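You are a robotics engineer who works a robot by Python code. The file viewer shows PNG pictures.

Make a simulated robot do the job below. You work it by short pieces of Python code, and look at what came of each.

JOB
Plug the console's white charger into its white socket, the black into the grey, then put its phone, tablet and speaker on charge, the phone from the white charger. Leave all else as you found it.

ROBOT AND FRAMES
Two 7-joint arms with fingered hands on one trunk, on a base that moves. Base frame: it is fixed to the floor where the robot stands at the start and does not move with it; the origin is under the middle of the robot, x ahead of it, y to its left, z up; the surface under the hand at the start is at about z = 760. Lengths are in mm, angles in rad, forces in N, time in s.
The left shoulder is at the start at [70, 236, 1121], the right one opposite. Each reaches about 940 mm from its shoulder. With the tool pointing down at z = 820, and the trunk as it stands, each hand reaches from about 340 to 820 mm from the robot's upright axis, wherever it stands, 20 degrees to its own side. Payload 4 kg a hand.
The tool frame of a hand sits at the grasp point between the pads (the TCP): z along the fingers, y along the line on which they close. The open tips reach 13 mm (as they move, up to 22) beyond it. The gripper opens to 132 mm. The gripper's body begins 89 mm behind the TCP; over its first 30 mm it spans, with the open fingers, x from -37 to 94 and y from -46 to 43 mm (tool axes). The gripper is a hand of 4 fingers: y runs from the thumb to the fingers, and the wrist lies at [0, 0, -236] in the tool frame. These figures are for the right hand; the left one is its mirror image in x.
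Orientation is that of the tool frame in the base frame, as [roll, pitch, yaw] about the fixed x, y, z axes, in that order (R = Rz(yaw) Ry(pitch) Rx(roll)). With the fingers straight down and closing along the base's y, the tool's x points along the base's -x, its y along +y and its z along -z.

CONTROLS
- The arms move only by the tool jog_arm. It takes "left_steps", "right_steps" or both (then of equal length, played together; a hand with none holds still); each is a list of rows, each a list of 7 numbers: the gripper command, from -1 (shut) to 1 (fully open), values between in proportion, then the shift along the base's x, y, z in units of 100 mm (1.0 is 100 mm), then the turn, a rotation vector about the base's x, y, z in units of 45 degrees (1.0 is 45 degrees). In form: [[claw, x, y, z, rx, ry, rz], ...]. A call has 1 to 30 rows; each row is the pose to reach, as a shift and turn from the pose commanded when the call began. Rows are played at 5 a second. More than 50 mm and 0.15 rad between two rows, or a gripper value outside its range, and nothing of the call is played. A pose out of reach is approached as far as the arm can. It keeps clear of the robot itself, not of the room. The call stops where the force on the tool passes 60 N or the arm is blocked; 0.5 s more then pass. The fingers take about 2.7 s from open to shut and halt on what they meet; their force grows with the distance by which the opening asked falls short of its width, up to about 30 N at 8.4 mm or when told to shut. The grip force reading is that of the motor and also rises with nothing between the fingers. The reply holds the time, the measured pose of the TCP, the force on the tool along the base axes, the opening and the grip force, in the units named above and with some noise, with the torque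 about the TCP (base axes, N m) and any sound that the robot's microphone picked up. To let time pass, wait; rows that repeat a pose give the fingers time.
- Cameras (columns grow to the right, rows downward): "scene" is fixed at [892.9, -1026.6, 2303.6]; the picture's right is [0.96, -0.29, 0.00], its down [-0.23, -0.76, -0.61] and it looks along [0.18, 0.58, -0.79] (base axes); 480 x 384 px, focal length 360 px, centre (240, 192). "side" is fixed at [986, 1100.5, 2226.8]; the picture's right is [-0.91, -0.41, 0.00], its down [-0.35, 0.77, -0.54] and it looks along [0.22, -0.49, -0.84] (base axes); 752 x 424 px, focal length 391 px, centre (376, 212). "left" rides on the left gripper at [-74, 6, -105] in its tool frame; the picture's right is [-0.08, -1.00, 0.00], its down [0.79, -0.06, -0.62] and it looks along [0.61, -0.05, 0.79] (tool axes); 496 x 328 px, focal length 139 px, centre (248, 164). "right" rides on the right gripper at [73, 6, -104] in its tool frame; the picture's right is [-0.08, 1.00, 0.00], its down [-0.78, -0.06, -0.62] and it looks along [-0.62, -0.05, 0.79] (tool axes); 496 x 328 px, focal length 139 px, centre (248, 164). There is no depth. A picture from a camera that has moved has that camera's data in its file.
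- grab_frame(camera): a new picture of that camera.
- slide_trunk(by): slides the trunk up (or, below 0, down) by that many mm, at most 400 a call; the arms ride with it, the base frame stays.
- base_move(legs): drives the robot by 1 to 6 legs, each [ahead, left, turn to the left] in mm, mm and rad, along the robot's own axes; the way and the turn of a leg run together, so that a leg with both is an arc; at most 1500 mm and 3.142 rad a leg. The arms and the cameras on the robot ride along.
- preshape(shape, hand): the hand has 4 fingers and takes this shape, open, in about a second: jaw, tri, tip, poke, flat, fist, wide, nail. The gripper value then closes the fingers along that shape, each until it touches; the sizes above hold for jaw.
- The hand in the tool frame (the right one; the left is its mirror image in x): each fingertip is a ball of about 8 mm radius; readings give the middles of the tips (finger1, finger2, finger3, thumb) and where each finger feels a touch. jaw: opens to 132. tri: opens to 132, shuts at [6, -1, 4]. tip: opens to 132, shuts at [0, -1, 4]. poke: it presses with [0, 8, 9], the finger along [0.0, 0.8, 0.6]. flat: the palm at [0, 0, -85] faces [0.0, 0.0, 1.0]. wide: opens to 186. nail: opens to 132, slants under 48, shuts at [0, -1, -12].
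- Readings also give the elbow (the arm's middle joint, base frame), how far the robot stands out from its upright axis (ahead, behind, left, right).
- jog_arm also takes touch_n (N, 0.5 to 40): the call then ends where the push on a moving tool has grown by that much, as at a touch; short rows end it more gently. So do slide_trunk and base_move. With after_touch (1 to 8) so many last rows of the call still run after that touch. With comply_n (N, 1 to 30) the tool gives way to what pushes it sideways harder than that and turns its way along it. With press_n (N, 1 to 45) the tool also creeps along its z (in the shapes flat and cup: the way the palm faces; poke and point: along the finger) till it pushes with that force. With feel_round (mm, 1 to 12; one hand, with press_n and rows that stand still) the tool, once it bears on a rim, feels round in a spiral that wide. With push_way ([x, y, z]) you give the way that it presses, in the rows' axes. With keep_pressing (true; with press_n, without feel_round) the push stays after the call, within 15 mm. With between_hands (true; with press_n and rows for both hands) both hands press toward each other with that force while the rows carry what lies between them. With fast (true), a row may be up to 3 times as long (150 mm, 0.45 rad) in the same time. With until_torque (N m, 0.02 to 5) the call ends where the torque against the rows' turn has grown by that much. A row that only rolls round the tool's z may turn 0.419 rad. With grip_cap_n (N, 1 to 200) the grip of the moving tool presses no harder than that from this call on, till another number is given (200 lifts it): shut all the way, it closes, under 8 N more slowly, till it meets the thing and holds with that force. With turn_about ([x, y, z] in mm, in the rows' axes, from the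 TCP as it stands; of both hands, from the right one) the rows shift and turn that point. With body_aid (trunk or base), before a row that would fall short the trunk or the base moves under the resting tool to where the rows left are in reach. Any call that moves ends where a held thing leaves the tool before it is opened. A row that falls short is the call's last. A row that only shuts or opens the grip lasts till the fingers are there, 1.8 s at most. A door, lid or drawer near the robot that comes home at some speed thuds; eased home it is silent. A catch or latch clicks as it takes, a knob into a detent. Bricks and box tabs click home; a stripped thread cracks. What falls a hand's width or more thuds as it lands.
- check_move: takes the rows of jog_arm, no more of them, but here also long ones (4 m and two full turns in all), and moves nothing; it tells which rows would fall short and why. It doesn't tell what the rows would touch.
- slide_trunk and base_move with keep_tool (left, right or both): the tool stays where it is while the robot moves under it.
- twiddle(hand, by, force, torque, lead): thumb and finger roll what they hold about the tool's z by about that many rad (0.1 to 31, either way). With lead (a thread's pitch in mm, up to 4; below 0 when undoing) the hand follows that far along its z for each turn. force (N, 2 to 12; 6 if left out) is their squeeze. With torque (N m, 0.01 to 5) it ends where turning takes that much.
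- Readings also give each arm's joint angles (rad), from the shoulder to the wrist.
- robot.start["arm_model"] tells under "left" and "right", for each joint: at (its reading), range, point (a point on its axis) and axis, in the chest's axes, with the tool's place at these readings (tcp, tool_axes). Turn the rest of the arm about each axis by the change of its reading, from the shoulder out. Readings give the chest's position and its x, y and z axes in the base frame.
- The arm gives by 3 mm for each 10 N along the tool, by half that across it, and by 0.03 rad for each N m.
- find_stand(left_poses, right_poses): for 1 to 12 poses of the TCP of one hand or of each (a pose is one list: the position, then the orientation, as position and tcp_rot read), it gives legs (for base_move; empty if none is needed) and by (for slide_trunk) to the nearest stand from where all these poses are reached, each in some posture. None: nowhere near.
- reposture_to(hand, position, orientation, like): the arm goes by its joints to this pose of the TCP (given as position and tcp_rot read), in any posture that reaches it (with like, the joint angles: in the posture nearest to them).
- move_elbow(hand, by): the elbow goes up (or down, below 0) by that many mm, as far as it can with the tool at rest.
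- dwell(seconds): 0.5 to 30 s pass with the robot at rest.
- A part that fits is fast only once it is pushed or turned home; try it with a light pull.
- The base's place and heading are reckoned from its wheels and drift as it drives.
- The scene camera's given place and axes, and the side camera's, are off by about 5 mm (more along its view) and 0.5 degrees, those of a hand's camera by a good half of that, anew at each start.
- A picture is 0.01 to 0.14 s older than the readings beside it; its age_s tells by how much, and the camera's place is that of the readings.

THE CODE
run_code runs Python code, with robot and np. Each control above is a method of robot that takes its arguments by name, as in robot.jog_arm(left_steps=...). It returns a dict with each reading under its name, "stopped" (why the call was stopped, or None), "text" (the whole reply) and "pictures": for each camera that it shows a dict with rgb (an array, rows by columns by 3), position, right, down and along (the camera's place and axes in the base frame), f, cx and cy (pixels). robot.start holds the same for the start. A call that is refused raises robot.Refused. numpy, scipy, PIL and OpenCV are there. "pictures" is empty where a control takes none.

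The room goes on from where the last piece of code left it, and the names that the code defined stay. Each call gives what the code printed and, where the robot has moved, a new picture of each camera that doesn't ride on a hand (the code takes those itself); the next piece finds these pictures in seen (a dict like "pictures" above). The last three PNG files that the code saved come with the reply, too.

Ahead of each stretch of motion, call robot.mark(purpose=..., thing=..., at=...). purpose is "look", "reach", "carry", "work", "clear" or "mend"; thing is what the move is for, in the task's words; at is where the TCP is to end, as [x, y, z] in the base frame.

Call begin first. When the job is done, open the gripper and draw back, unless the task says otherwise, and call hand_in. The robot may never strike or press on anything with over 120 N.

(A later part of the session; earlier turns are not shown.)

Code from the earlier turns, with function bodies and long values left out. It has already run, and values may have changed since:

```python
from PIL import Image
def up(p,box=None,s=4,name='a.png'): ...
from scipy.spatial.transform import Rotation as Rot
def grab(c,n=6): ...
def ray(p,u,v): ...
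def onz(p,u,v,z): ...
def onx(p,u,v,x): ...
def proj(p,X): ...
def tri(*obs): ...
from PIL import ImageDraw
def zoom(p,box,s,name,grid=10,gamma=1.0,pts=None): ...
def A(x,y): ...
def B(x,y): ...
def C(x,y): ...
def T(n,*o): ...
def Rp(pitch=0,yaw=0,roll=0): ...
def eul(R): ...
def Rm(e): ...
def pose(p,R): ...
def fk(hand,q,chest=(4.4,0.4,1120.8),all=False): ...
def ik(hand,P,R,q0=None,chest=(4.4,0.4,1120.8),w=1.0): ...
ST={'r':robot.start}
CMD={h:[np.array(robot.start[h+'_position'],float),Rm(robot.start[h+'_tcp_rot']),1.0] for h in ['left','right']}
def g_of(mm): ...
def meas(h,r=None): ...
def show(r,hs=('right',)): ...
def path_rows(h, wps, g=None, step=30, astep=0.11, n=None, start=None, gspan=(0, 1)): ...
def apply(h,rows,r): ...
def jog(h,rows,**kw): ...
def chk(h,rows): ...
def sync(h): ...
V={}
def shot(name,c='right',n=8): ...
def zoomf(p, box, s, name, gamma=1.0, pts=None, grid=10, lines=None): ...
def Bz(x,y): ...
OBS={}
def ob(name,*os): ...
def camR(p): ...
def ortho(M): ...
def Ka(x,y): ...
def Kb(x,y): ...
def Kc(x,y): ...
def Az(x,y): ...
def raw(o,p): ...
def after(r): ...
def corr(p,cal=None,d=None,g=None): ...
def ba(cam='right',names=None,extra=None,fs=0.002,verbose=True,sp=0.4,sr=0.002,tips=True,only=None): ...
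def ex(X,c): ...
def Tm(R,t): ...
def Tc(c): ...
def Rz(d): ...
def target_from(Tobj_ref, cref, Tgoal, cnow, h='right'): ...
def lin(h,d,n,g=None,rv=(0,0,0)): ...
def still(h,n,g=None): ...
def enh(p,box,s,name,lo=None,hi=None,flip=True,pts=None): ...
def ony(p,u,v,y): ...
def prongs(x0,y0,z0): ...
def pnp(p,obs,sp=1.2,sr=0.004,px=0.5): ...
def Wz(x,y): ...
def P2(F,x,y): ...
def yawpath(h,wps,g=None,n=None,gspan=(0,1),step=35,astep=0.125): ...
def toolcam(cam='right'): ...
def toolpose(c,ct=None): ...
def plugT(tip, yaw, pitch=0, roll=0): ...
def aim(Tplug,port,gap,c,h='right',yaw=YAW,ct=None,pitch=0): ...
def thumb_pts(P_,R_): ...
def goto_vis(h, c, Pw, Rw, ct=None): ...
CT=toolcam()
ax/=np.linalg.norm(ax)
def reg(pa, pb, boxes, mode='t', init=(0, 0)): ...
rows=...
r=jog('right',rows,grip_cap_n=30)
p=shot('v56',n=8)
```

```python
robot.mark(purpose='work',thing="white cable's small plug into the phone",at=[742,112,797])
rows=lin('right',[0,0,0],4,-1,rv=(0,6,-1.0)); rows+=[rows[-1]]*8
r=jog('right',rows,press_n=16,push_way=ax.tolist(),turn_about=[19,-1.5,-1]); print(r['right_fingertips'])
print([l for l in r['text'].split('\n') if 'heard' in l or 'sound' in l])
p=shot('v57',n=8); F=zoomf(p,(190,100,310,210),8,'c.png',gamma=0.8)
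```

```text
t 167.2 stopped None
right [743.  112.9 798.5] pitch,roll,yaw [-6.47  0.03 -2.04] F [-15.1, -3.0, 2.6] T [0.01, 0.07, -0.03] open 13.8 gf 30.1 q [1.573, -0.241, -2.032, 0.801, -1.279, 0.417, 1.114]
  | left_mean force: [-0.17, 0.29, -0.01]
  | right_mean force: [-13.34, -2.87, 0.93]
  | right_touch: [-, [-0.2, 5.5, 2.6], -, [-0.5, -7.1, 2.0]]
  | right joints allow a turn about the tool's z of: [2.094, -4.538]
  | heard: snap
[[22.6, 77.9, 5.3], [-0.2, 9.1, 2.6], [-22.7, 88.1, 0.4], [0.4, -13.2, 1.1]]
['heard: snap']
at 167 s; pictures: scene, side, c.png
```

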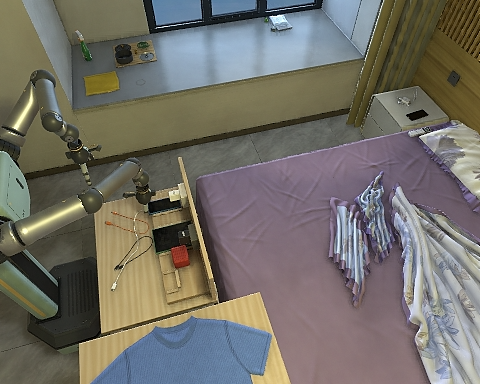

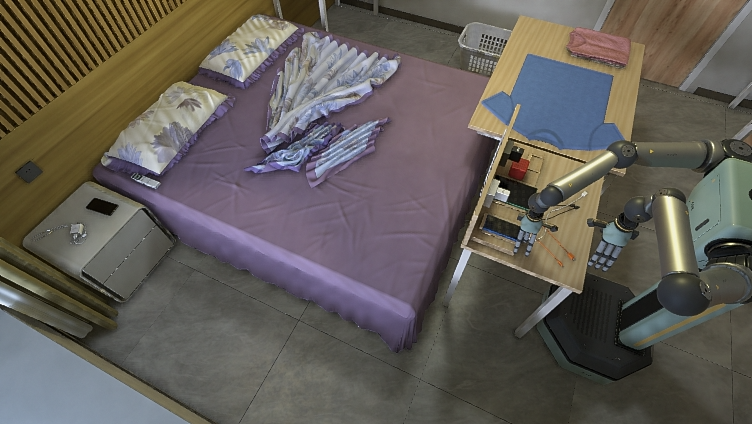

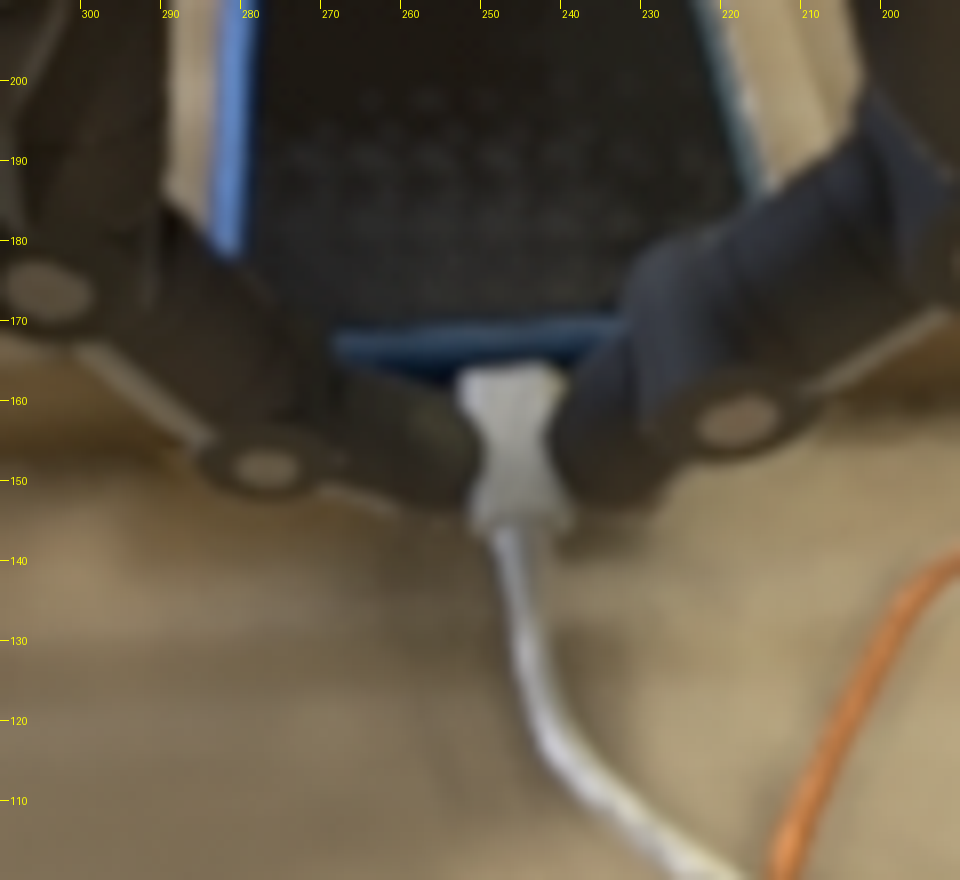

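```python
sc=grab('scene',10); sd=grab('side',10)
zoom(sc,(95,235,165,305),13,'a.png'); zoom(sd,(545,150,625,230),11,'b.png')
print([(k,o[0]['P'].round(0) if 'P' in o[0] else None,round(o[1],1),round(o[2],1)) for k in ['wc_port'] for o in OBS[k]])
best=[]
for k,p in V.items():
    if p['cam']!='right': continue
    c=corr(p); d=np.linalg.norm(c['position']-[876,47,929.5]); u,v=proj(c,[876,47,929.5])
    if 0<u<496 and 0<v<328: best.append((round(d),k,round(u),round(v)))
print(sorted(best)[:12])
```

```text
[('wc_port', array([ 836., -196.,  900.]), 467.7, 173.3), ('wc_port', array([ 640., -268.,  850.]), 387.3, 194.0), ('wc_port', array([ 814., -199.,  933.]), 441.7, 146.3)]
[(120, 'v7', 246, 141), (138, 'v6', 248, 151), (162, 'v5', 253, 188), (167, 'v8', 253, 168), (253, 'v4', 252, 202), (290, 'v12', 466, 173), (309, 'v20', 440, 147), (439, 'v3', 273, 235), (440, 'v2', 272, 235), (461, 'v1', 268, 200), (477, 'v10', 396, 218), (477, 'v11', 396, 219)]
at 167 s; pictures: a.png, b.png
```

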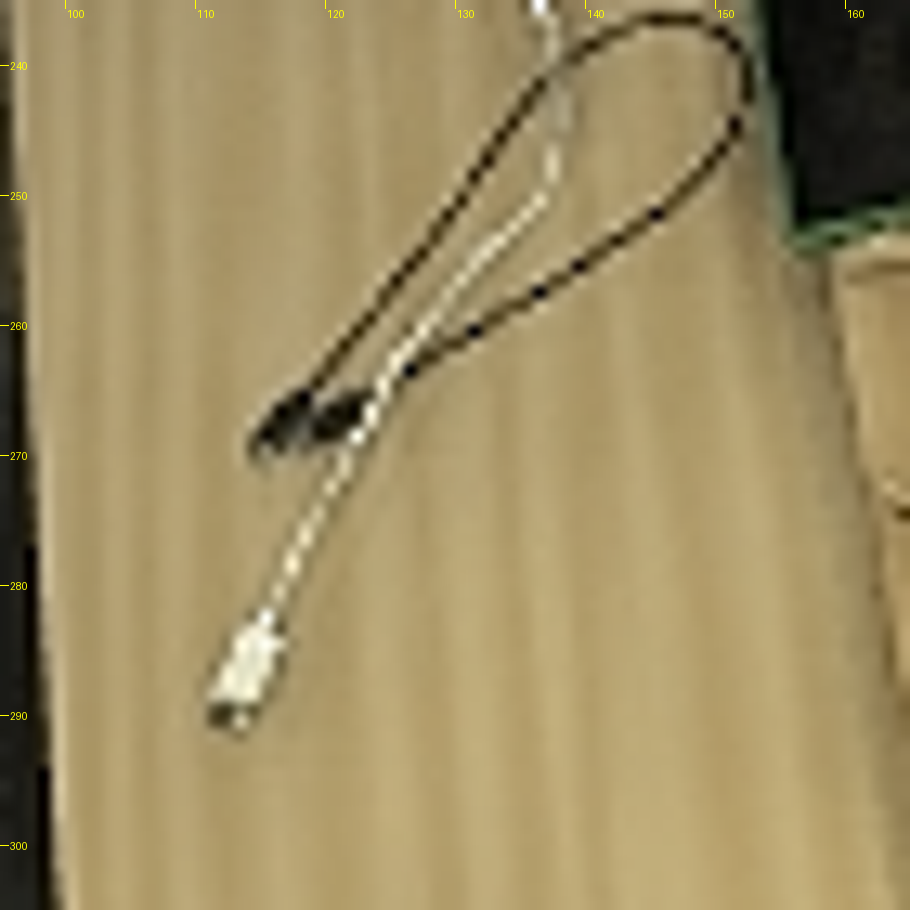

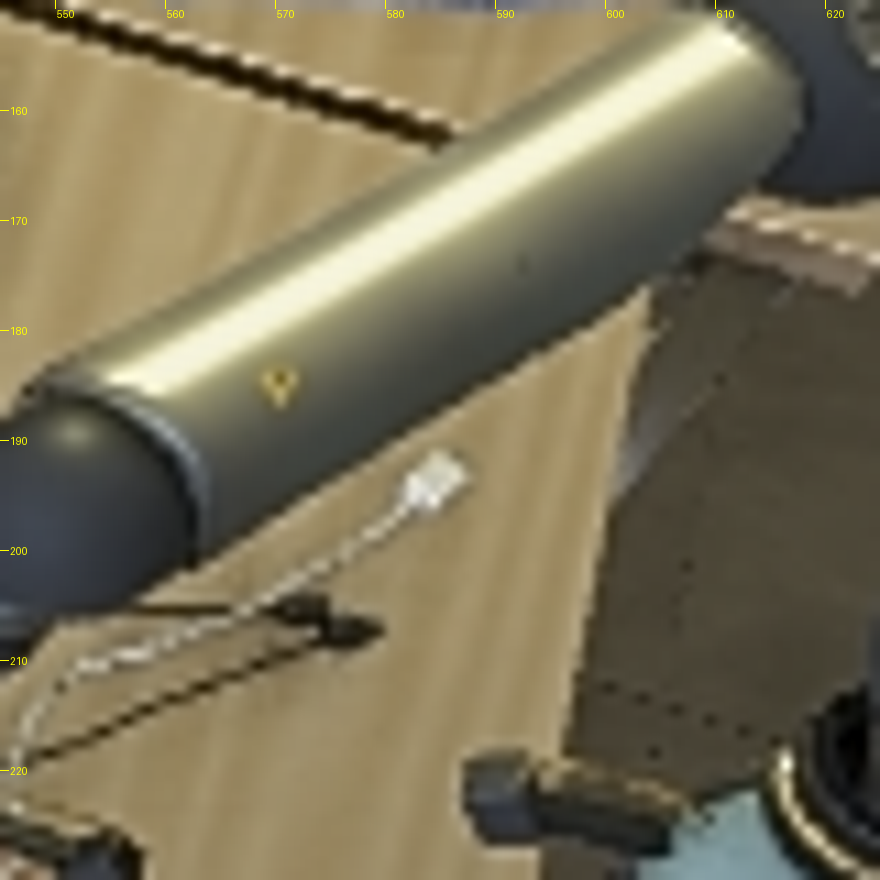

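```python
for nm,o in [('A centre',(sc,114.2,286.0)),('A tip',(sc,112.5,290.8)),('A rear',(sc,115.4,282.8)),('cord',(sc,121,272)),('A side',(sd,584.4,193.7)),('blk1',(sc,116.8,267.3)),('blk2',(sc,121,266.9))]:
    try: print(nm,onz(o,766).round(1))
    except Exception as e: print(nm,onz(*o,766).round(1))
ims=[]
for k,Q in [('v7',[876,47,929.5]),('v6',[876,47,929.5]),('v8',[876,47,929.5]),('v20',[876,47,929.5]),('v20',[875,-193,930]),('v19',[875,-193,930]),('v21',[875,-193,930]),('v22',[875,-193,930])]:
    if k not in V: continue
    c=corr(V[k]); u,v=proj(c,Q); u0,v0=int(u)-22,int(v)-22
    if u0<0 or v0<0 or u0>452 or v0>284: continue
    a=V[k]['rgb'][v0:v0+44,u0:u0+44].astype(float)
    lo,hi=np.percentile(a,1),np.percentile(a,99)
    a=np.clip((a-lo)/(hi-lo),0,1)**0.7*255
    im=Image.fromarray(a.astype(np.uint8)).resize((360,360),Image.LANCZOS).rotate(180)
    ImageDraw.Draw(im).text((4,4),f'{k} {u:.1f} {v:.1f}',fill=(255,255,0)); ims.append(im)
W_=Image.new('RGB',(360*4,720))
for i,im in enumerate(ims): W_.paste(im,(360*(i%4),360*(i//4)))
W_.save('a.png')
```

```text
A centre [ 545.4 -238.1  766. ]
A tip [ 536.1 -258.7  766. ]
A rear [ 551.9 -224.3  766. ]
cord [ 581.4 -178.4  766. ]
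A side [ 544.  -245.5  766. ]
blk1 [ 565.1 -148.9  766. ]
blk2 [ 583.9 -152.5  766. ]
at 167 s; pictures: a.png
```

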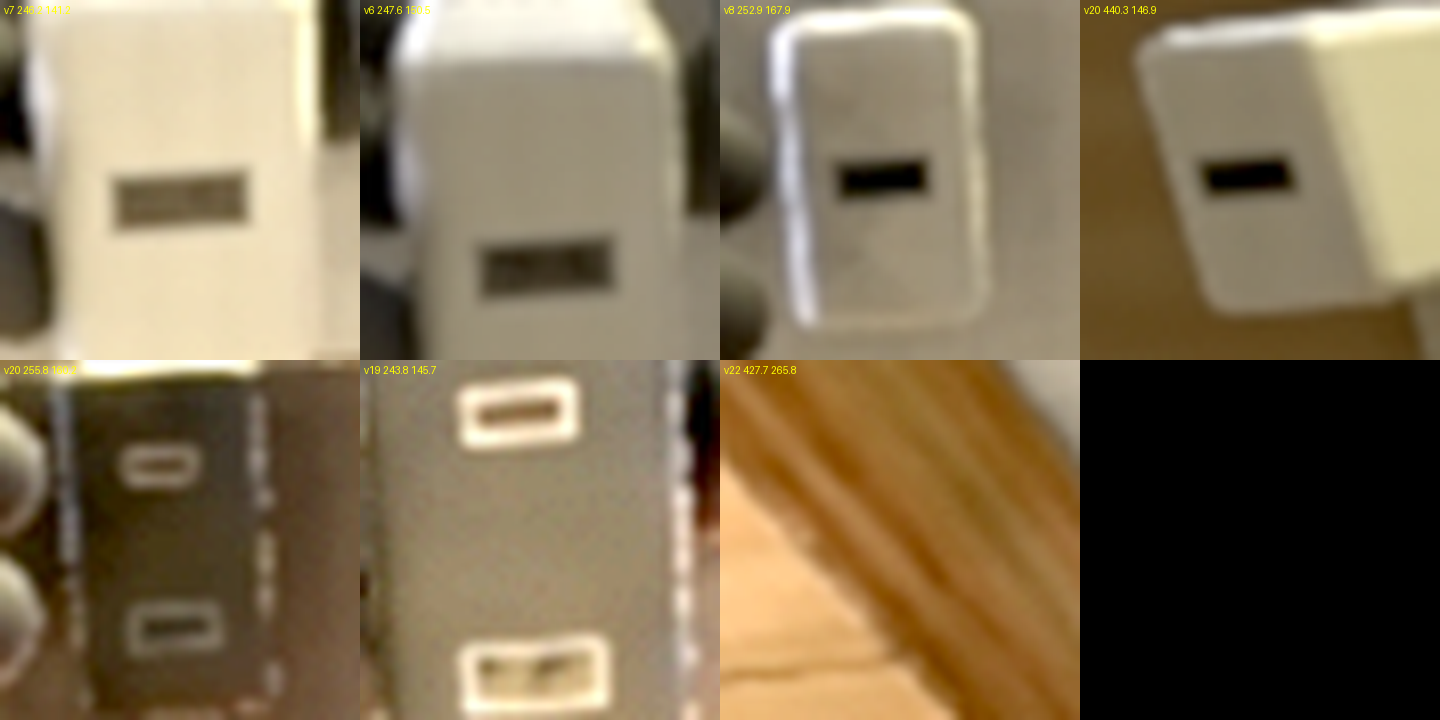

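```python
robot.mark(purpose='clear',thing="white cable's small plug, seated in the phone",at=[735,113,802])
P,R=meas('right'); CMD['right'][0]=P+ax*5.5+[0,0.8,-0.5]; CMD['right'][1]=R
rows=[[-1,-0.03,-0.005,0.003,0,0,0],[g_of(16),-0.055,-0.008,0.005,0,0,0],[g_of(24),-0.06,-0.008,0.005,0,0,0],[g_of(32),-0.07,-0.008,0.01,0,0,0]]
r=jog('right',rows)
robot.mark(purpose='reach',thing="white cable's big plug",at=[547,-238,815])
rows=yawpath('right',[([722,108,835],(-3,-5,0)),([640,-50,865],(0,-55,0)),([548,-236,815],(0,-115,0))],g=g_of(32))
print(len(rows)); c=chk('right',rows)
```

```text
t 169.1 stopped None
right [743.5 112.3 798.5] pitch,roll,yaw [-6.07  0.09 -1.99] F [0.6, 0.0, -0.3] T [0.05, -0.04, -0.01] open 31.7 gf 0.0 q [1.578, -0.213, -2.009, 0.855, -1.276, 0.382, 1.138]
  | right joints allow a turn about the tool's z of: [1.92, -4.538]
21
check: right hand would fall short: row 18, 19, 20, 21 (row 18: joint 5, 7 at its end (1 is at the shoulder); short by 15.0 mm and 0.087 rad; another posture of the arm reaches the last pose; with body_aid the robot looks for a place from which the rows are in reach)
right fingertips at the last pose, as now bent (base frame): [[650.0, -259.0, 826.0], [570.0, -247.0, 810.0], [630.0, -301.0, 826.0], [526.0, -227.0, 812.0]]
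at 169 s; pictures: scene, side
```

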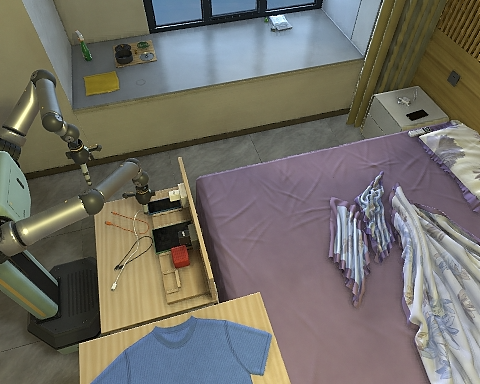

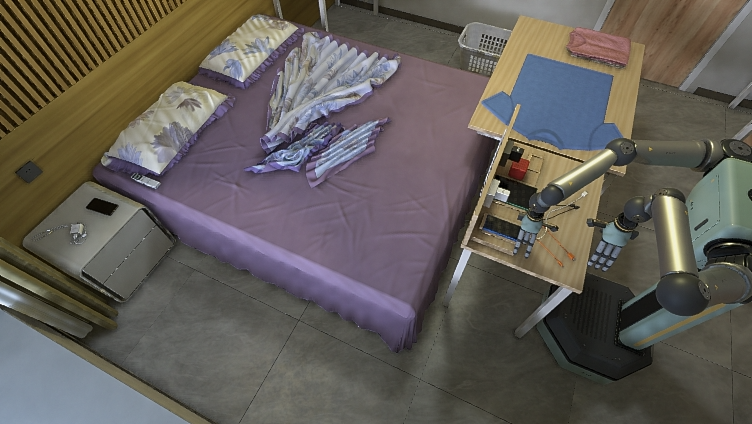

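```python
am=robot.start['arm_model']['right']; print(am if not isinstance(am,dict) else {k:v for k,v in am.items()})
for end in [((548,-236,815),(0,-100,0)),((545,-240,773),(0,-100,0)),((545,-240,773),(0,-108,0)),((545,-240,773),(0,-115,0)),((545,-240,773),(15,-115,0)),((545,-240,773),(-15,-115,0))]:
    rows=yawpath('right',[([722,108,835],(-3,-5,0)),([640,-50,865],(0,-55,0)),end],g=g_of(32))
    print(end,len(rows)); c=robot.check_move(right_steps=rows); print(c['text'][:260])
```

```text
{'at': [2.1122, 0.52447, -1.90171, 1.71496, -1.46102, 0.4496, 1.13778], 'range': [[-1.15192, 2.96706], [-0.40143, 2.56563], [-2.56563, 2.56563], [0.03491, 2.51327], [-1.46608, 1.46608], [-2.00713, 2.00713], [-3.00197, 3.00197]], 'point': [[66.2, -162.5, 0.5], [66.2, -235.8, 0.4], [143.3, -288.0, 47.2], [341.3, -384.1, 155.2], [496.1, -148.8, 142.0], [527.4, -163.2, 71.5], [527.7, -163.2, 16.5]], 'axis': [[0.0, -1.0, -0.0003], [0.5182, 0.0002, -0.8552], [0.7403, -0.5009, 0.4484], [-0.351, 0.2809, 0.8932], [0.815, -0.3781, 0.4392], [0.4199, 0.9076, 0.0022], [0.0056, -0.0001, -1.0]], 'slides': [False, False, False, False, False, False, False], 'tcp': [528.8, -163.2, -164.8], 'tool_axes': [[-1.0, 0.0003, -0.0056], [0.0003, 1.0, -0.0001], [0.0056, -0.0001, -1.0]]}
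((548, -236, 815), (0, -100, 0)) 18
every row is in reach
right fingertips at the last pose, as now bent (base frame): [[653.0, -232.0, 826.0], [572.0, -241.0, 810.0], [643.0, -278.0, 826.0], [524.0, -233.0, 812.0]]
((545, -240, 773), (0, -100, 0)) 19
every row is in reach
right fingertips at the last pose, as now bent (base frame): [[650.0, -236.0, 784.0], [569.0, -245.0, 768.0], [640.0, -282.0, 784.0], [521.0, -237.0, 770.0]]
((545, -240, 773), (0, -108, 0)) 19
every row is in reach
right fingertips at the last pose, as now bent (base frame): [[649.0, -251.0, 784.0], [568.0, -249.0, 768.0], [634.0, -294.0, 784.0], [522.0, -234.0, 770.0]]
((545, -240, 773), (0, -115, 0)) 21
right hand would fall short: row 19, 20, 21 (row 19: joint 5, 7 at its end (1 is at the shoulder); short by 16.0 mm and 0.087 rad; another posture of the arm reaches the last pose; with body_aid the robot looks for a place from which the rows are in reach)
rig
((545, -240, 773), (15, -115, 0)) 21
right hand would fall short: row 17, 18, 19, 20, 21 (row 17: joint 5, 7 at its end (1 is at the shoulder); short by 25.0 mm and 0.122 rad; another posture of the arm reaches the last pose; with body_aid the robot looks for a place from which the rows are in re
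((545, -240, 773), (-15, -115, 0)) 21
every row is in reach
right fingertips at the last pose, as now bent (base frame): [[646.0, -267.0, 790.0], [567.0, -250.0, 768.0], [626.0, -306.0, 777.0], [524.0, -230.0, 770.0]]
at 169 s; pictures: scene, side
```

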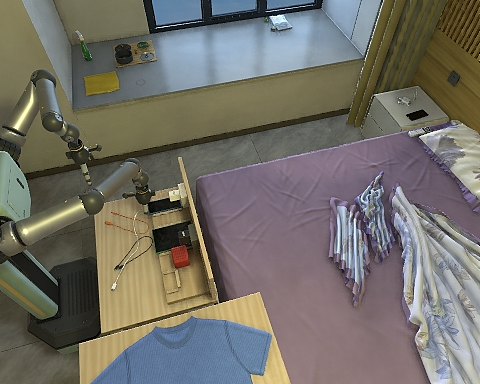

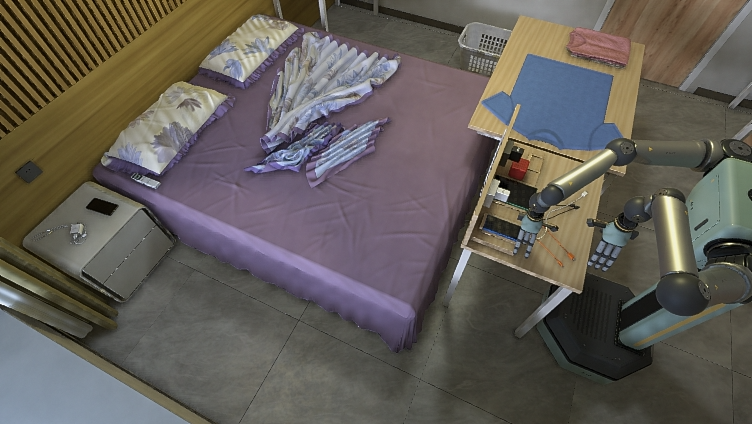

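```python
rows=yawpath('right',[([724,108,835],(-3,-5,0)),([640,-50,865],(0,-55,0)),([547,-238,806],(-3,-107,0))],g=g_of(34))
chk('right',rows)
r=jog('right',rows)
p=shot('v58',n=8); F58=zoomf(p,(200,90,300,190),9,'c.png',gamma=0.9)
Image.fromarray(p['rgb']).rotate(180).resize((992,656),Image.BICUBIC).save('a.png')
```

```text
check: every row is in reach
right fingertips at the last pose, as now bent (base frame): [[651.0, -248.0, 818.0], [570.0, -246.0, 801.0], [637.0, -291.0, 815.0], [524.0, -232.0, 803.0]]
t 173.9 stopped None
right [ 547.6 -238.2  806.7] pitch,roll,yaw [-2.4600e+00 -9.0000e-02 -1.0717e+02] F [0.3, 0.5, 0.0] T [0.02, -0.04, 0.04] open 35.3 gf 0.2 q [1.742, 1.098, -2.096, 2.276, -1.19, -0.173, 2.991]
  | right joints allow a turn about the tool's z of: [0.0, -5.934]
at 174 s; pictures: scene, side, c.png, a.png
```

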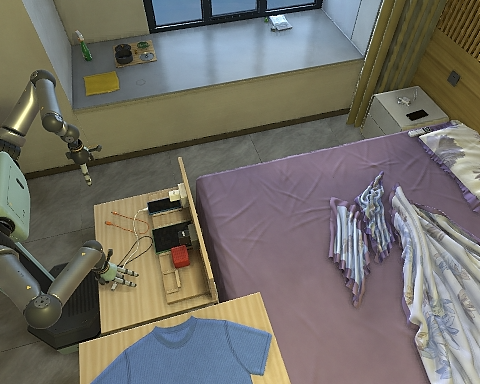

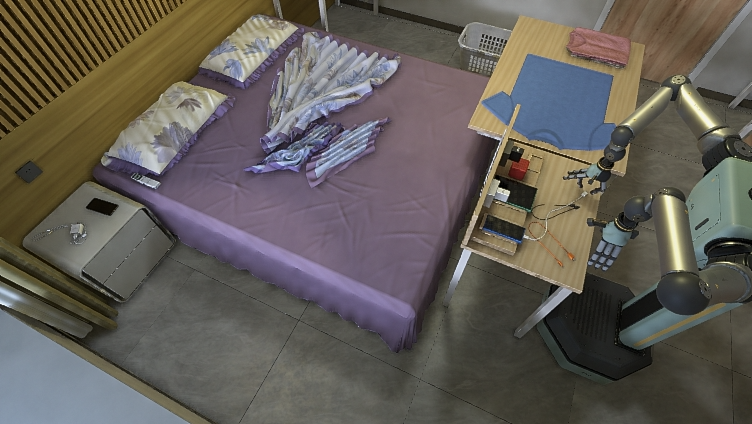

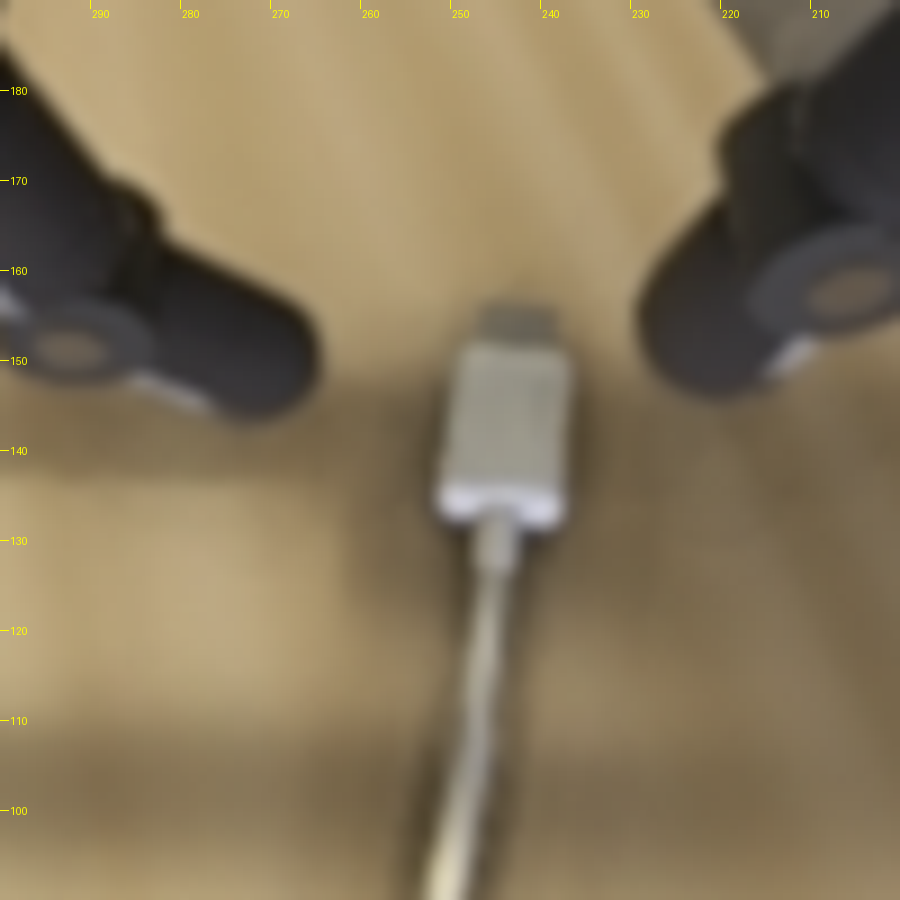

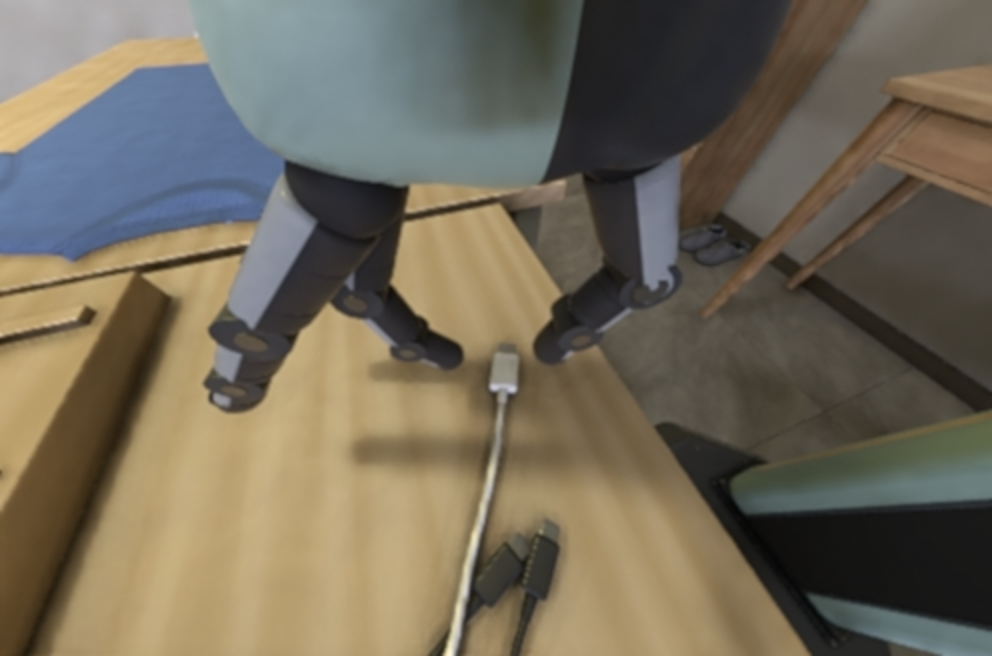

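```python
c=corr(V['v58'])
def W(F,x,y,z):
    p,u,v=F(x,y); return onz(corr(p),u,v,z)
pts={k:W(F58,*a) for k,a in dict(shL=(458,346,768),shR=(573,353,768),reL=(439,488,768),reR=(564,496,768),tipL=(480,301,767),tipR=(556,305,767),sh=(516,347,769),re=(501,489,769),sr=(497,572,766)).items()}
for k,v in pts.items(): print(k,v.round(1))
d=(pts['shL']+pts['shR']-pts['reL']-pts['reR'])/2; print('len',np.linalg.norm(d),'dir',np.degrees(np.arctan2(d[1],d[0])),'w',np.linalg.norm(pts['shL']-pts['shR']),np.linalg.norm(pts['reL']-pts['reR']))
d=(pts['tipL']+pts['tipR'])/2-pts['sr']; print(np.linalg.norm(d),np.degrees(np.arctan2(d[1],d[0])))
e=pts['reR']-pts['reL']; print(np.degrees(np.arctan2(e[1],e[0]))+90)
print(toolpose(c)[:3,3])
Fb=zoomf(V['v58'],(205,5,275,80),12,'c.png',gamma=0.8)
```

```text
shL [ 542.8 -256.3  768. ]
shR [ 528.  -249.3  768. ]
reL [ 552.9 -236.9  768. ]
reR [ 538.  -229.9  768. ]
tipL [ 536.8 -262.8  767. ]
tipR [ 526.7 -258.2  767. ]
sh [ 535.4 -252.6  769. ]
re [ 545.5 -233.4  769. ]
sr [ 549.8 -224.2  766. ]
len 21.86299453852084 dir -117.39391647287474 w 16.338458196101826 16.48849686884777
40.521774269646045 -116.37227315238914
244.90615586256538
[ 549.17914099 -237.6211723   807.0497638 ]
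at 174 s; pictures: c.png
```

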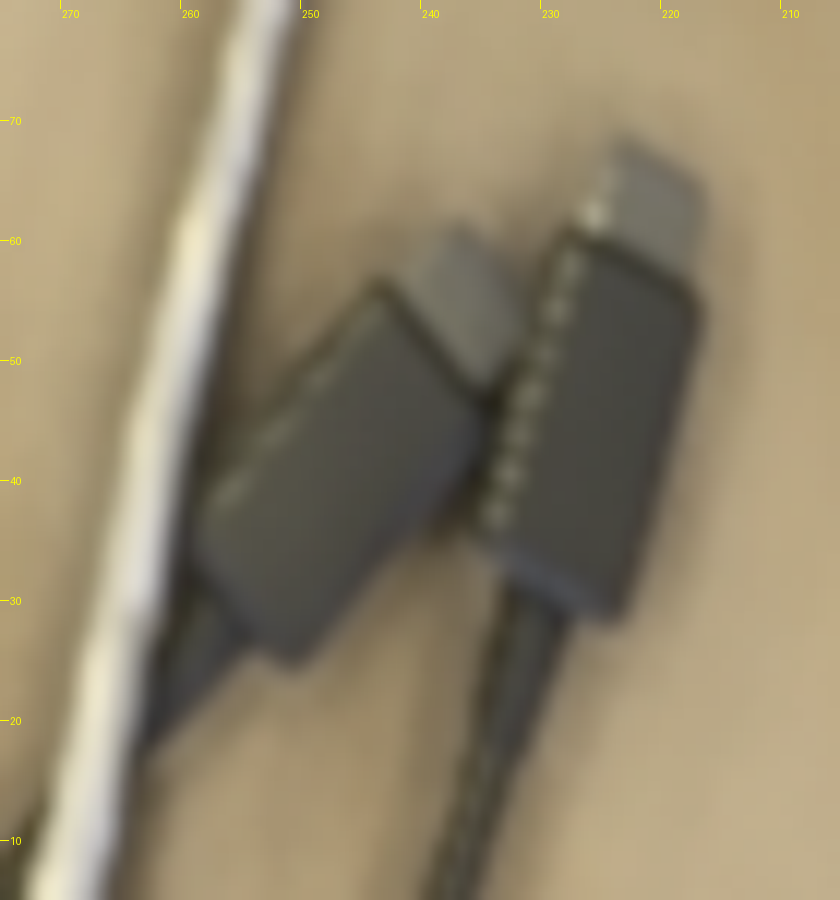

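```python
Fblk=Fb
u_=np.array([np.cos(np.radians(-116.5)),np.sin(np.radians(-116.5)),0])
pinch=np.array([535.4,-252.7,0])-14*u_
for pit,yw in [(0,-116.5),(-3,-116.5),(-6,-116.5),(-9,-116.5),(-12,-116.5),(0,-112),(-3,-113),(-6,-114)]:
    Rw=Rp(pit,yw,0); Pw=pinch+[0,0,770.5]-Rw@np.array([0,-1.2,4.5])
    Pt,Rt=goto_vis('right',c,Pw,Rw)
    rows=path_rows('right',[(Pt,Rt)],g=g_of(27),n=7)
    print(pit,yw,Pt.round(1),robot.check_move(right_steps=rows)['text'][:150].replace('\n',' | '))
```

```text
0 -116.5 [ 540.5 -240.8  774. ] right hand would fall short: row 5, 6, 7 (row 5: joint 5, 7 at its end (1 is at the shoulder); short by 7.0 mm and 0.052 rad; another posture of the a
-3 -116.5 [ 540.4 -240.9  773.9] every row is in reach | right fingertips at the last pose, as now bent (base frame): [[643.0, -268.0, 788.0], [564.0, -253.0, 769.0], [620.0, -308.0, 78
-6 -116.5 [ 540.3 -241.1  773.9] every row is in reach | right fingertips at the last pose, as now bent (base frame): [[642.0, -269.0, 789.0], [564.0, -253.0, 769.0], [620.0, -308.0, 78
-9 -116.5 [ 540.3 -241.2  773.8] every row is in reach | right fingertips at the last pose, as now bent (base frame): [[642.0, -269.0, 790.0], [564.0, -253.0, 769.0], [620.0, -309.0, 78
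-12 -116.5 [ 540.2 -241.4  773.7] every row is in reach | right fingertips at the last pose, as now bent (base frame): [[641.0, -270.0, 791.0], [564.0, -253.0, 769.0], [620.0, -309.0, 77
0 -112 [ 540.5 -240.9  774. ] every row is in reach | right fingertips at the last pose, as now bent (base frame): [[645.0, -259.0, 786.0], [565.0, -252.0, 769.0], [626.0, -301.0, 78
-3 -113 [ 540.5 -241.   773.9] every row is in reach | right fingertips at the last pose, as now bent (base frame): [[644.0, -262.0, 787.0], [565.0, -252.0, 769.0], [624.0, -303.0, 78
-6 -114 [ 540.4 -241.1  773.9] every row is in reach | right fingertips at the last pose, as now bent (base frame): [[643.0, -264.0, 789.0], [564.0, -252.0, 769.0], [623.0, -305.0, 78
at 174 s; pictures: scene, side
```

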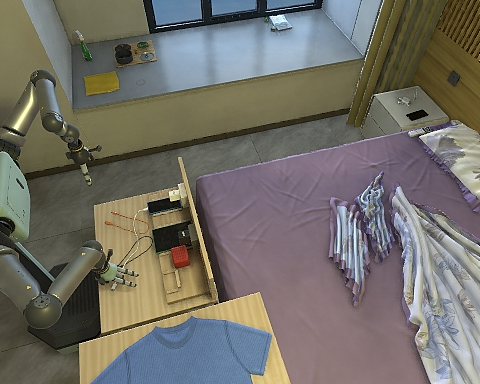

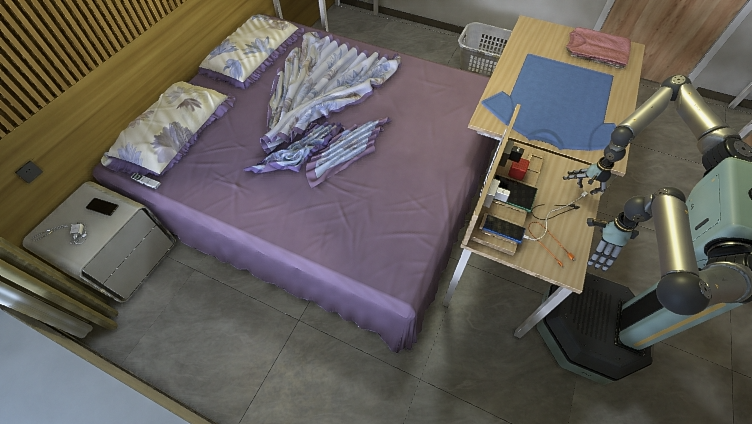

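```python
robot.mark(purpose='reach',thing="white cable's big plug",at=[540.4,-241,773])
Rw=Rp(-3,-116,0); Pw=pinch+[0,0,770.5]-Rw@np.array([0,-1.2,4.5])
Pt,Rt=goto_vis('right',c,Pw,Rw)
r=jog('right',path_rows('right',[(Pt,Rt)],g=g_of(25),n=7)); print(r['right_fingertips'])
p=shot('v59',n=8); F59=zoomf(p,(215,120,280,185),14,'c.png',gamma=0.9)
```

```text
t 175.8 stopped None
right [ 541.9 -242.   775.7] pitch,roll,yaw [-3.3200e+00 -3.0000e-02 -1.1594e+02] F [-0.3, 0.4, 3.2] T [-0.01, 0.09, 0.0] open 24.8 gf 0.1 q [0.911, 1.148, -1.215, 2.218, -1.459, -0.354, 3.016]
  | right_touch: [-, -, -, [-5.7, -25.2, 15.4]]
  | right joints allow a turn about the tool's z of: [0.0, -5.934]
[[23.5, 101.4, -9.7], [0.0, 21.4, 5.7], [-22.6, 101.4, -12.2], [-0.1, -21.0, 4.0]]
at 176 s; pictures: scene, side, c.png
```

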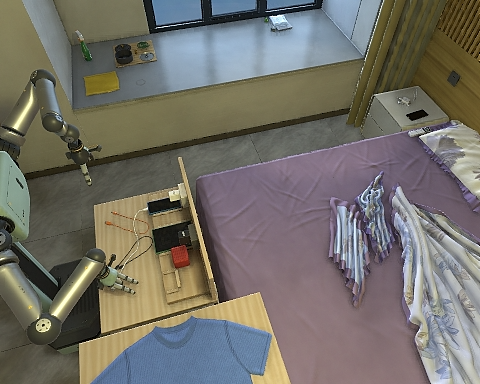

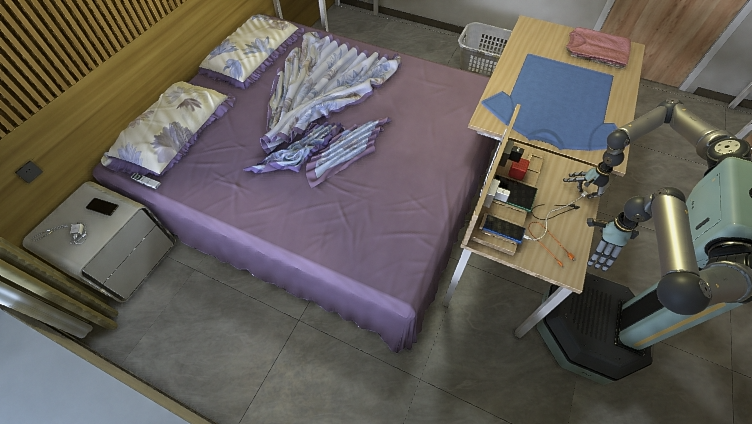

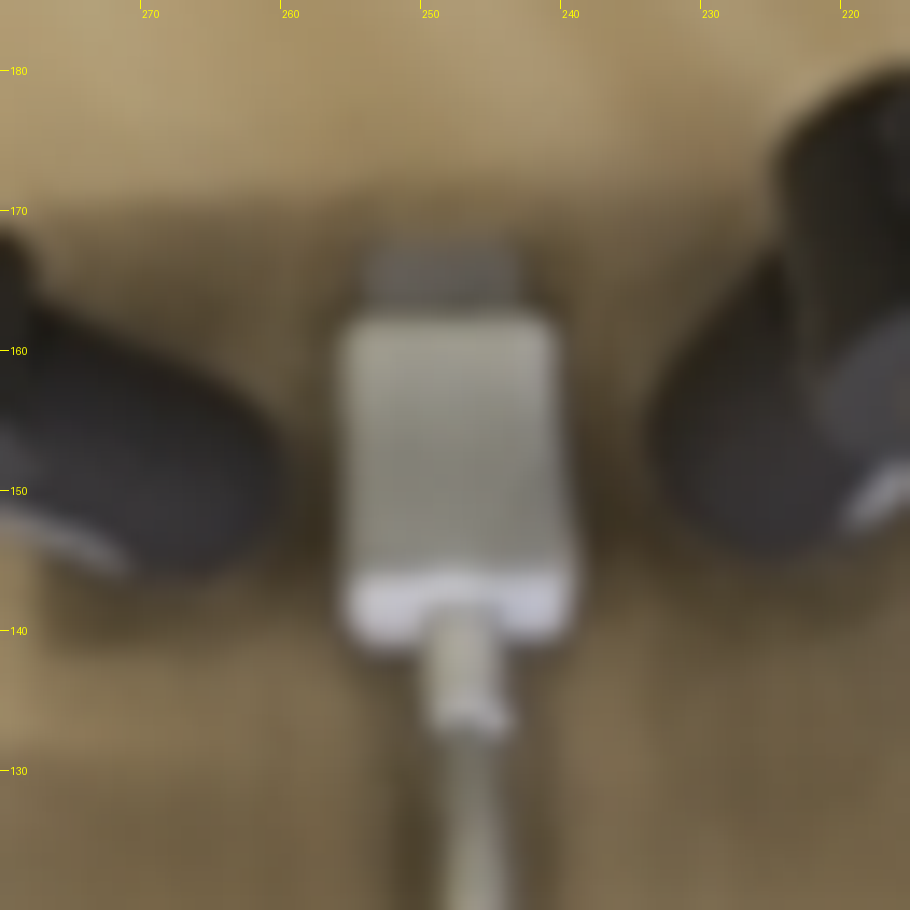

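```python
r=jog('right',still('right',3),press_n=7); print(r['right_fingertips'])
r=jog('right',still('right',4,-1),press_n=7,grip_cap_n=30); print(r['right_fingertips'])
p=shot('v60',n=8); F60=zoomf(p,(215,120,280,185),14,'c.png',gamma=0.9)
```

```text
t 176.5 stopped None
right [ 541.6 -242.8  775.3] pitch,roll,yaw [  -3.32   -0.15 -115.93] F [-1.1, -0.1, 7.0] T [0.03, 0.17, 0.0] open 27.0 gf 0.1 q [0.911, 1.147, -1.216, 2.213, -1.459, -0.353, 3.011]
  | left_mean force: [-0.32, 0.12, 0.09]
  | right_mean force: [-0.7, -0.14, 5.12]
  | right_touch: [-, -, -, [-6.0, -24.9, 13.8]]
  | right joints allow a turn about the tool's z of: [0.0, -5.934]
[[23.5, 99.8, -9.9], [0.0, 21.4, 5.7], [-22.6, 101.4, -12.2], [-0.1, -22.3, 3.1]]
t 178.0 stopped None
right [ 542.9 -242.7  775.7] pitch,roll,yaw [  -3.38   -0.15 -115.93] F [-1.5, 0.9, 15.2] T [-0.03, 0.1, -0.07] open 12.7 gf 25.1 q [0.913, 1.148, -1.213, 2.215, -1.459, -0.349, 3.011]
  | left_mean force: [0.03, -0.07, 0.1]
  | right_mean force: [-2.47, 0.98, 7.69]
  | right_touch: [-, [2.8, 5.5, 9.5], -, [-0.1, -10.7, 6.5]]
  | right joints allow a turn about the tool's z of: [0.0, -5.934]
[[22.6, 96.7, -6.4], [-0.3, 7.1, 1.5], [-22.8, 98.2, -7.0], [-0.8, -16.6, 2.8]]
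at 178 s; pictures: scene, side, c.png
```

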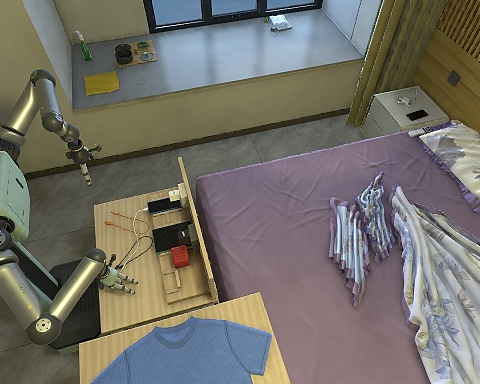

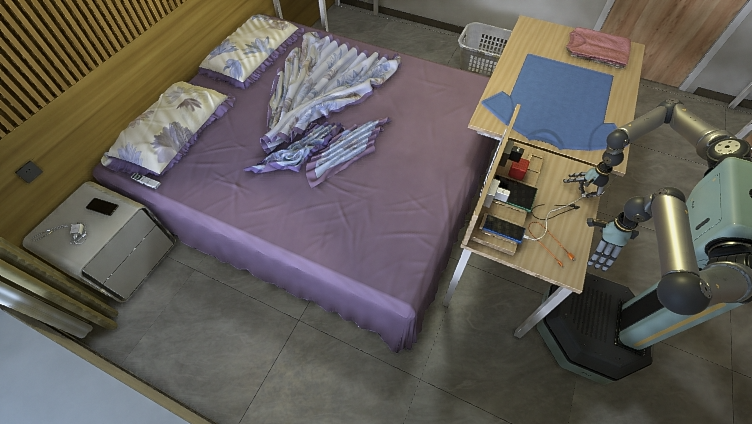

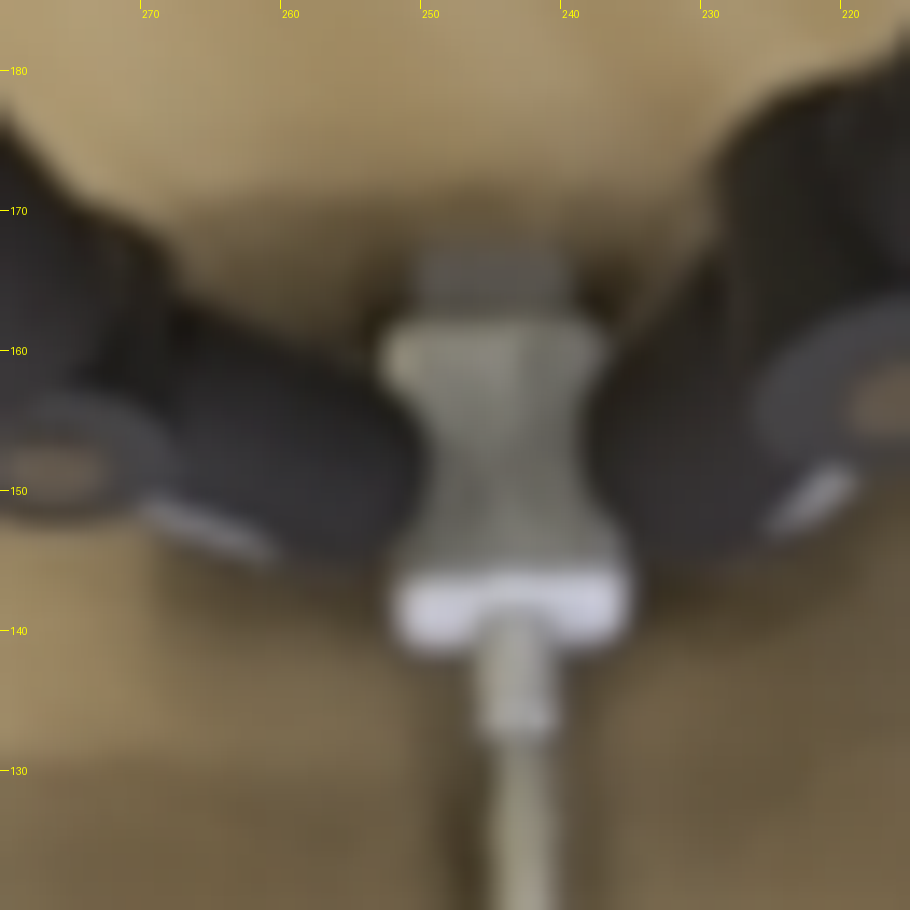

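```python
robot.mark(purpose='carry',thing="white cable's big plug",at=[542,-242,795])
P,R=meas('right'); CMD['right'][0]=P+[0,0,-4]; CMD['right'][1]=R
rows=[[-1,0,0,z/100,0,0,0] for z in (3,7,14,22,26)]
r=jog('right',rows); print(r['right_fingertips'])
p=shot('v61',n=8); F61=zoomf(p,(215,120,280,185),14,'c.png',gamma=0.9)
```

```text
t 179.1 stopped None
right [ 541.3 -244.3  779.5] pitch,roll,yaw [-3.3200e+00 -3.0000e-02 -1.1594e+02] F [-0.7, 0.6, 2.0] T [0.04, 0.07, -0.01] open 4.0 gf 0.0 q [0.918, 1.154, -1.21, 2.224, -1.468, -0.342, 3.018]
  | right hand out of reach, approached as far as the arm can: row 3 (row 3: joint 5, 7 at its end (1 is at the shoulder); short by 8.0 mm and 0.0 rad)
  | right joints allow a turn about the tool's z of: [0.0, -5.934]
[[22.6, 97.7, -7.5], [-0.2, -0.5, 1.7], [-22.6, 97.4, -9.7], [0.1, -11.5, 1.5]]
at 179 s; pictures: scene, side, c.png
```

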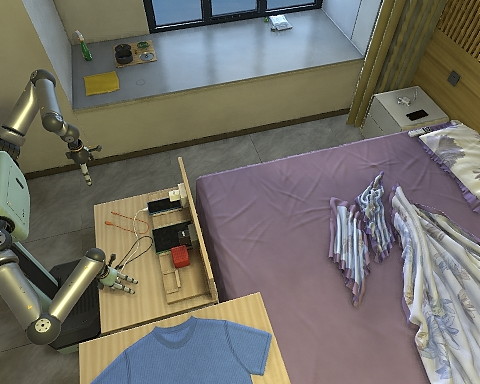

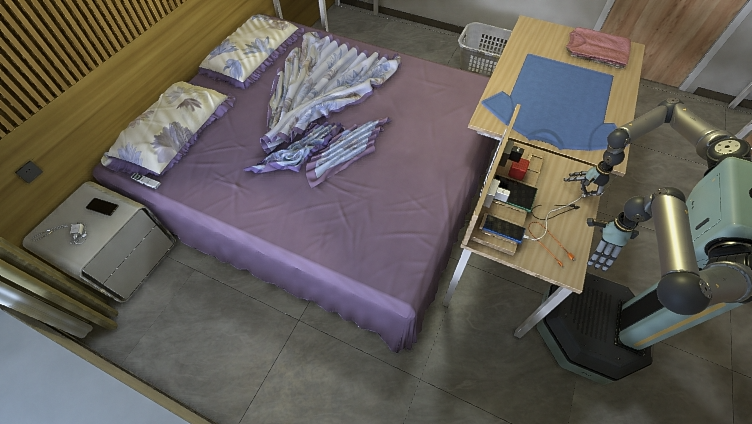

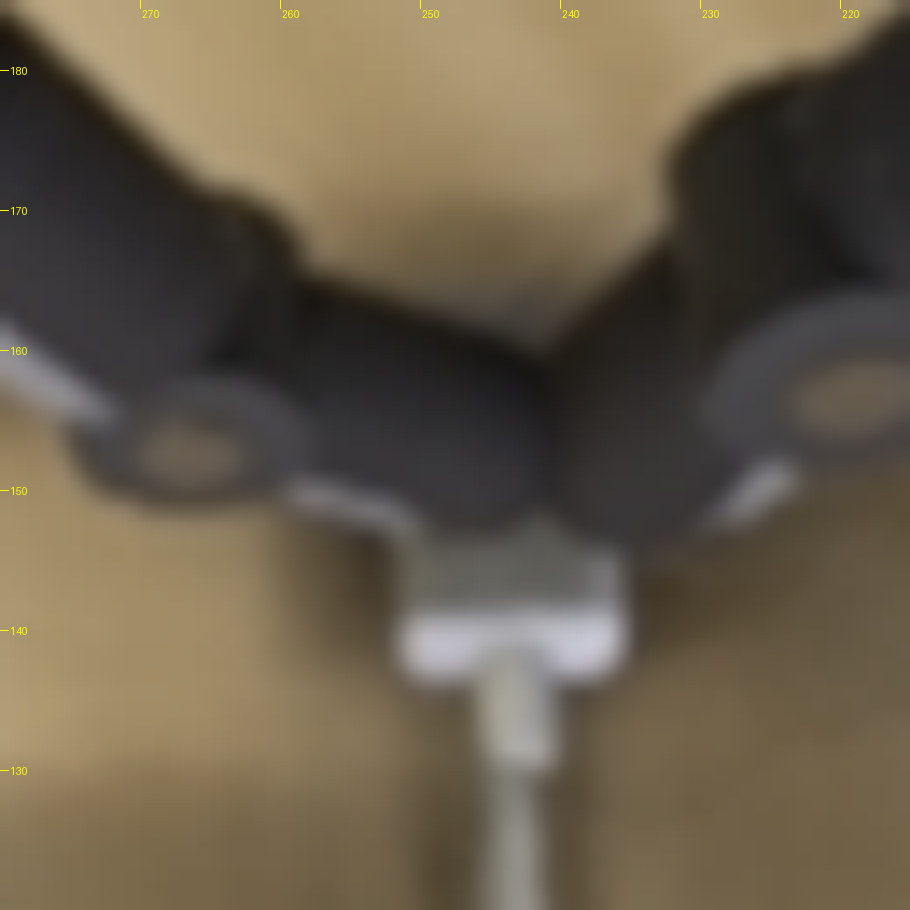

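```python
sync('right'); print(ST['r']['stands out'],ST['r']['robot x, y, heading'],ST['r']['chest position'])
for pit in (0,-3,-6):
  for x in (864,880):
    rows=yawpath('right',[([545,-235,800],(pit,-105,0)),([640,-100,900],(pit,-50,0)),([800,48,922],(pit,-1.2,0)),([x,48,922],(pit,-1.2,0))],g=-1)
    print(pit,x,len(rows),robot.check_move(right_steps=rows)['text'][:220].split('\n')[0])
```

```text
[479.0, 288.0, 526.0, 616.0] [175.2, 44.6, 0.002] [177.5, 42.3, 1205.3]
0 864 22 right hand would fall short: row 22 (row 22: joint 3 at its end (1 is at the shoulder); short by 5.0 mm and 0.0 rad; another posture of the arm reaches the last pose; with body_aid the robot looks for a place from which 
0 880 23 right hand would fall short: row 22, 23 (row 22: joint 3 at its end (1 is at the shoulder); short by 13.0 mm and 0.0 rad; another posture of the arm reaches the last pose; with body_aid the robot looks for a place from w
-3 864 22 right hand would fall short: row 21, 22 (row 21: joint 3 at its end (1 is at the shoulder); short by 11.0 mm and 0.0 rad; another posture of the arm reaches the last pose; with body_aid the robot looks for a place from w
-3 880 23 right hand would fall short: row 22, 23 (row 22: joint 3 at its end (1 is at the shoulder); short by 26.0 mm and 0.0 rad; another posture of the arm reaches the last pose; with body_aid the robot looks for a place from w
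-6 864 22 right hand would fall short: row 21, 22 (row 21: joint 3 at its end (1 is at the shoulder); short by 25.0 mm and 0.0 rad; another posture of the arm reaches the last pose; with body_aid the robot looks for a place from w
-6 880 23 right hand would fall short: row 21, 22, 23 (row 21: joint 3 at its end (1 is at the shoulder); short by 19.0 mm and 0.0 rad; another posture of the arm reaches the last pose; with body_aid the robot looks for a place fr
at 179 s; pictures: scene, side
```

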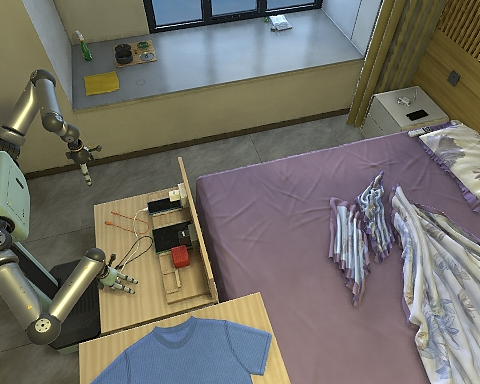

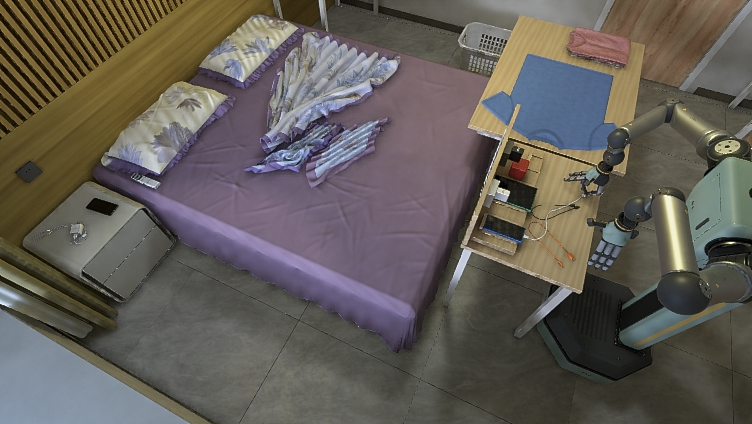

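```python
sc=grab('scene',10); sd=grab('side',10)
zoom(sd,(500,250,680,400),6,'a.png',gamma=0.7); zoom(sc,(0,220,140,370),6,'b.png',gamma=0.7)
print(robot.find_stand(right_poses=[[880,48,922,*Rot.from_matrix(Rp(-3,-1.2,0)).as_euler('xyz')]]))
```

```text
{'stopped': None, 'text': 'legs: [[0.0, 0.0, 0.524]]\nby: 0.0', 'legs': [[0.0, 0.0, 0.524]], 'by': 0.0, 'pictures': {}}
at 179 s; pictures: scene, side, a.png, b.png
```

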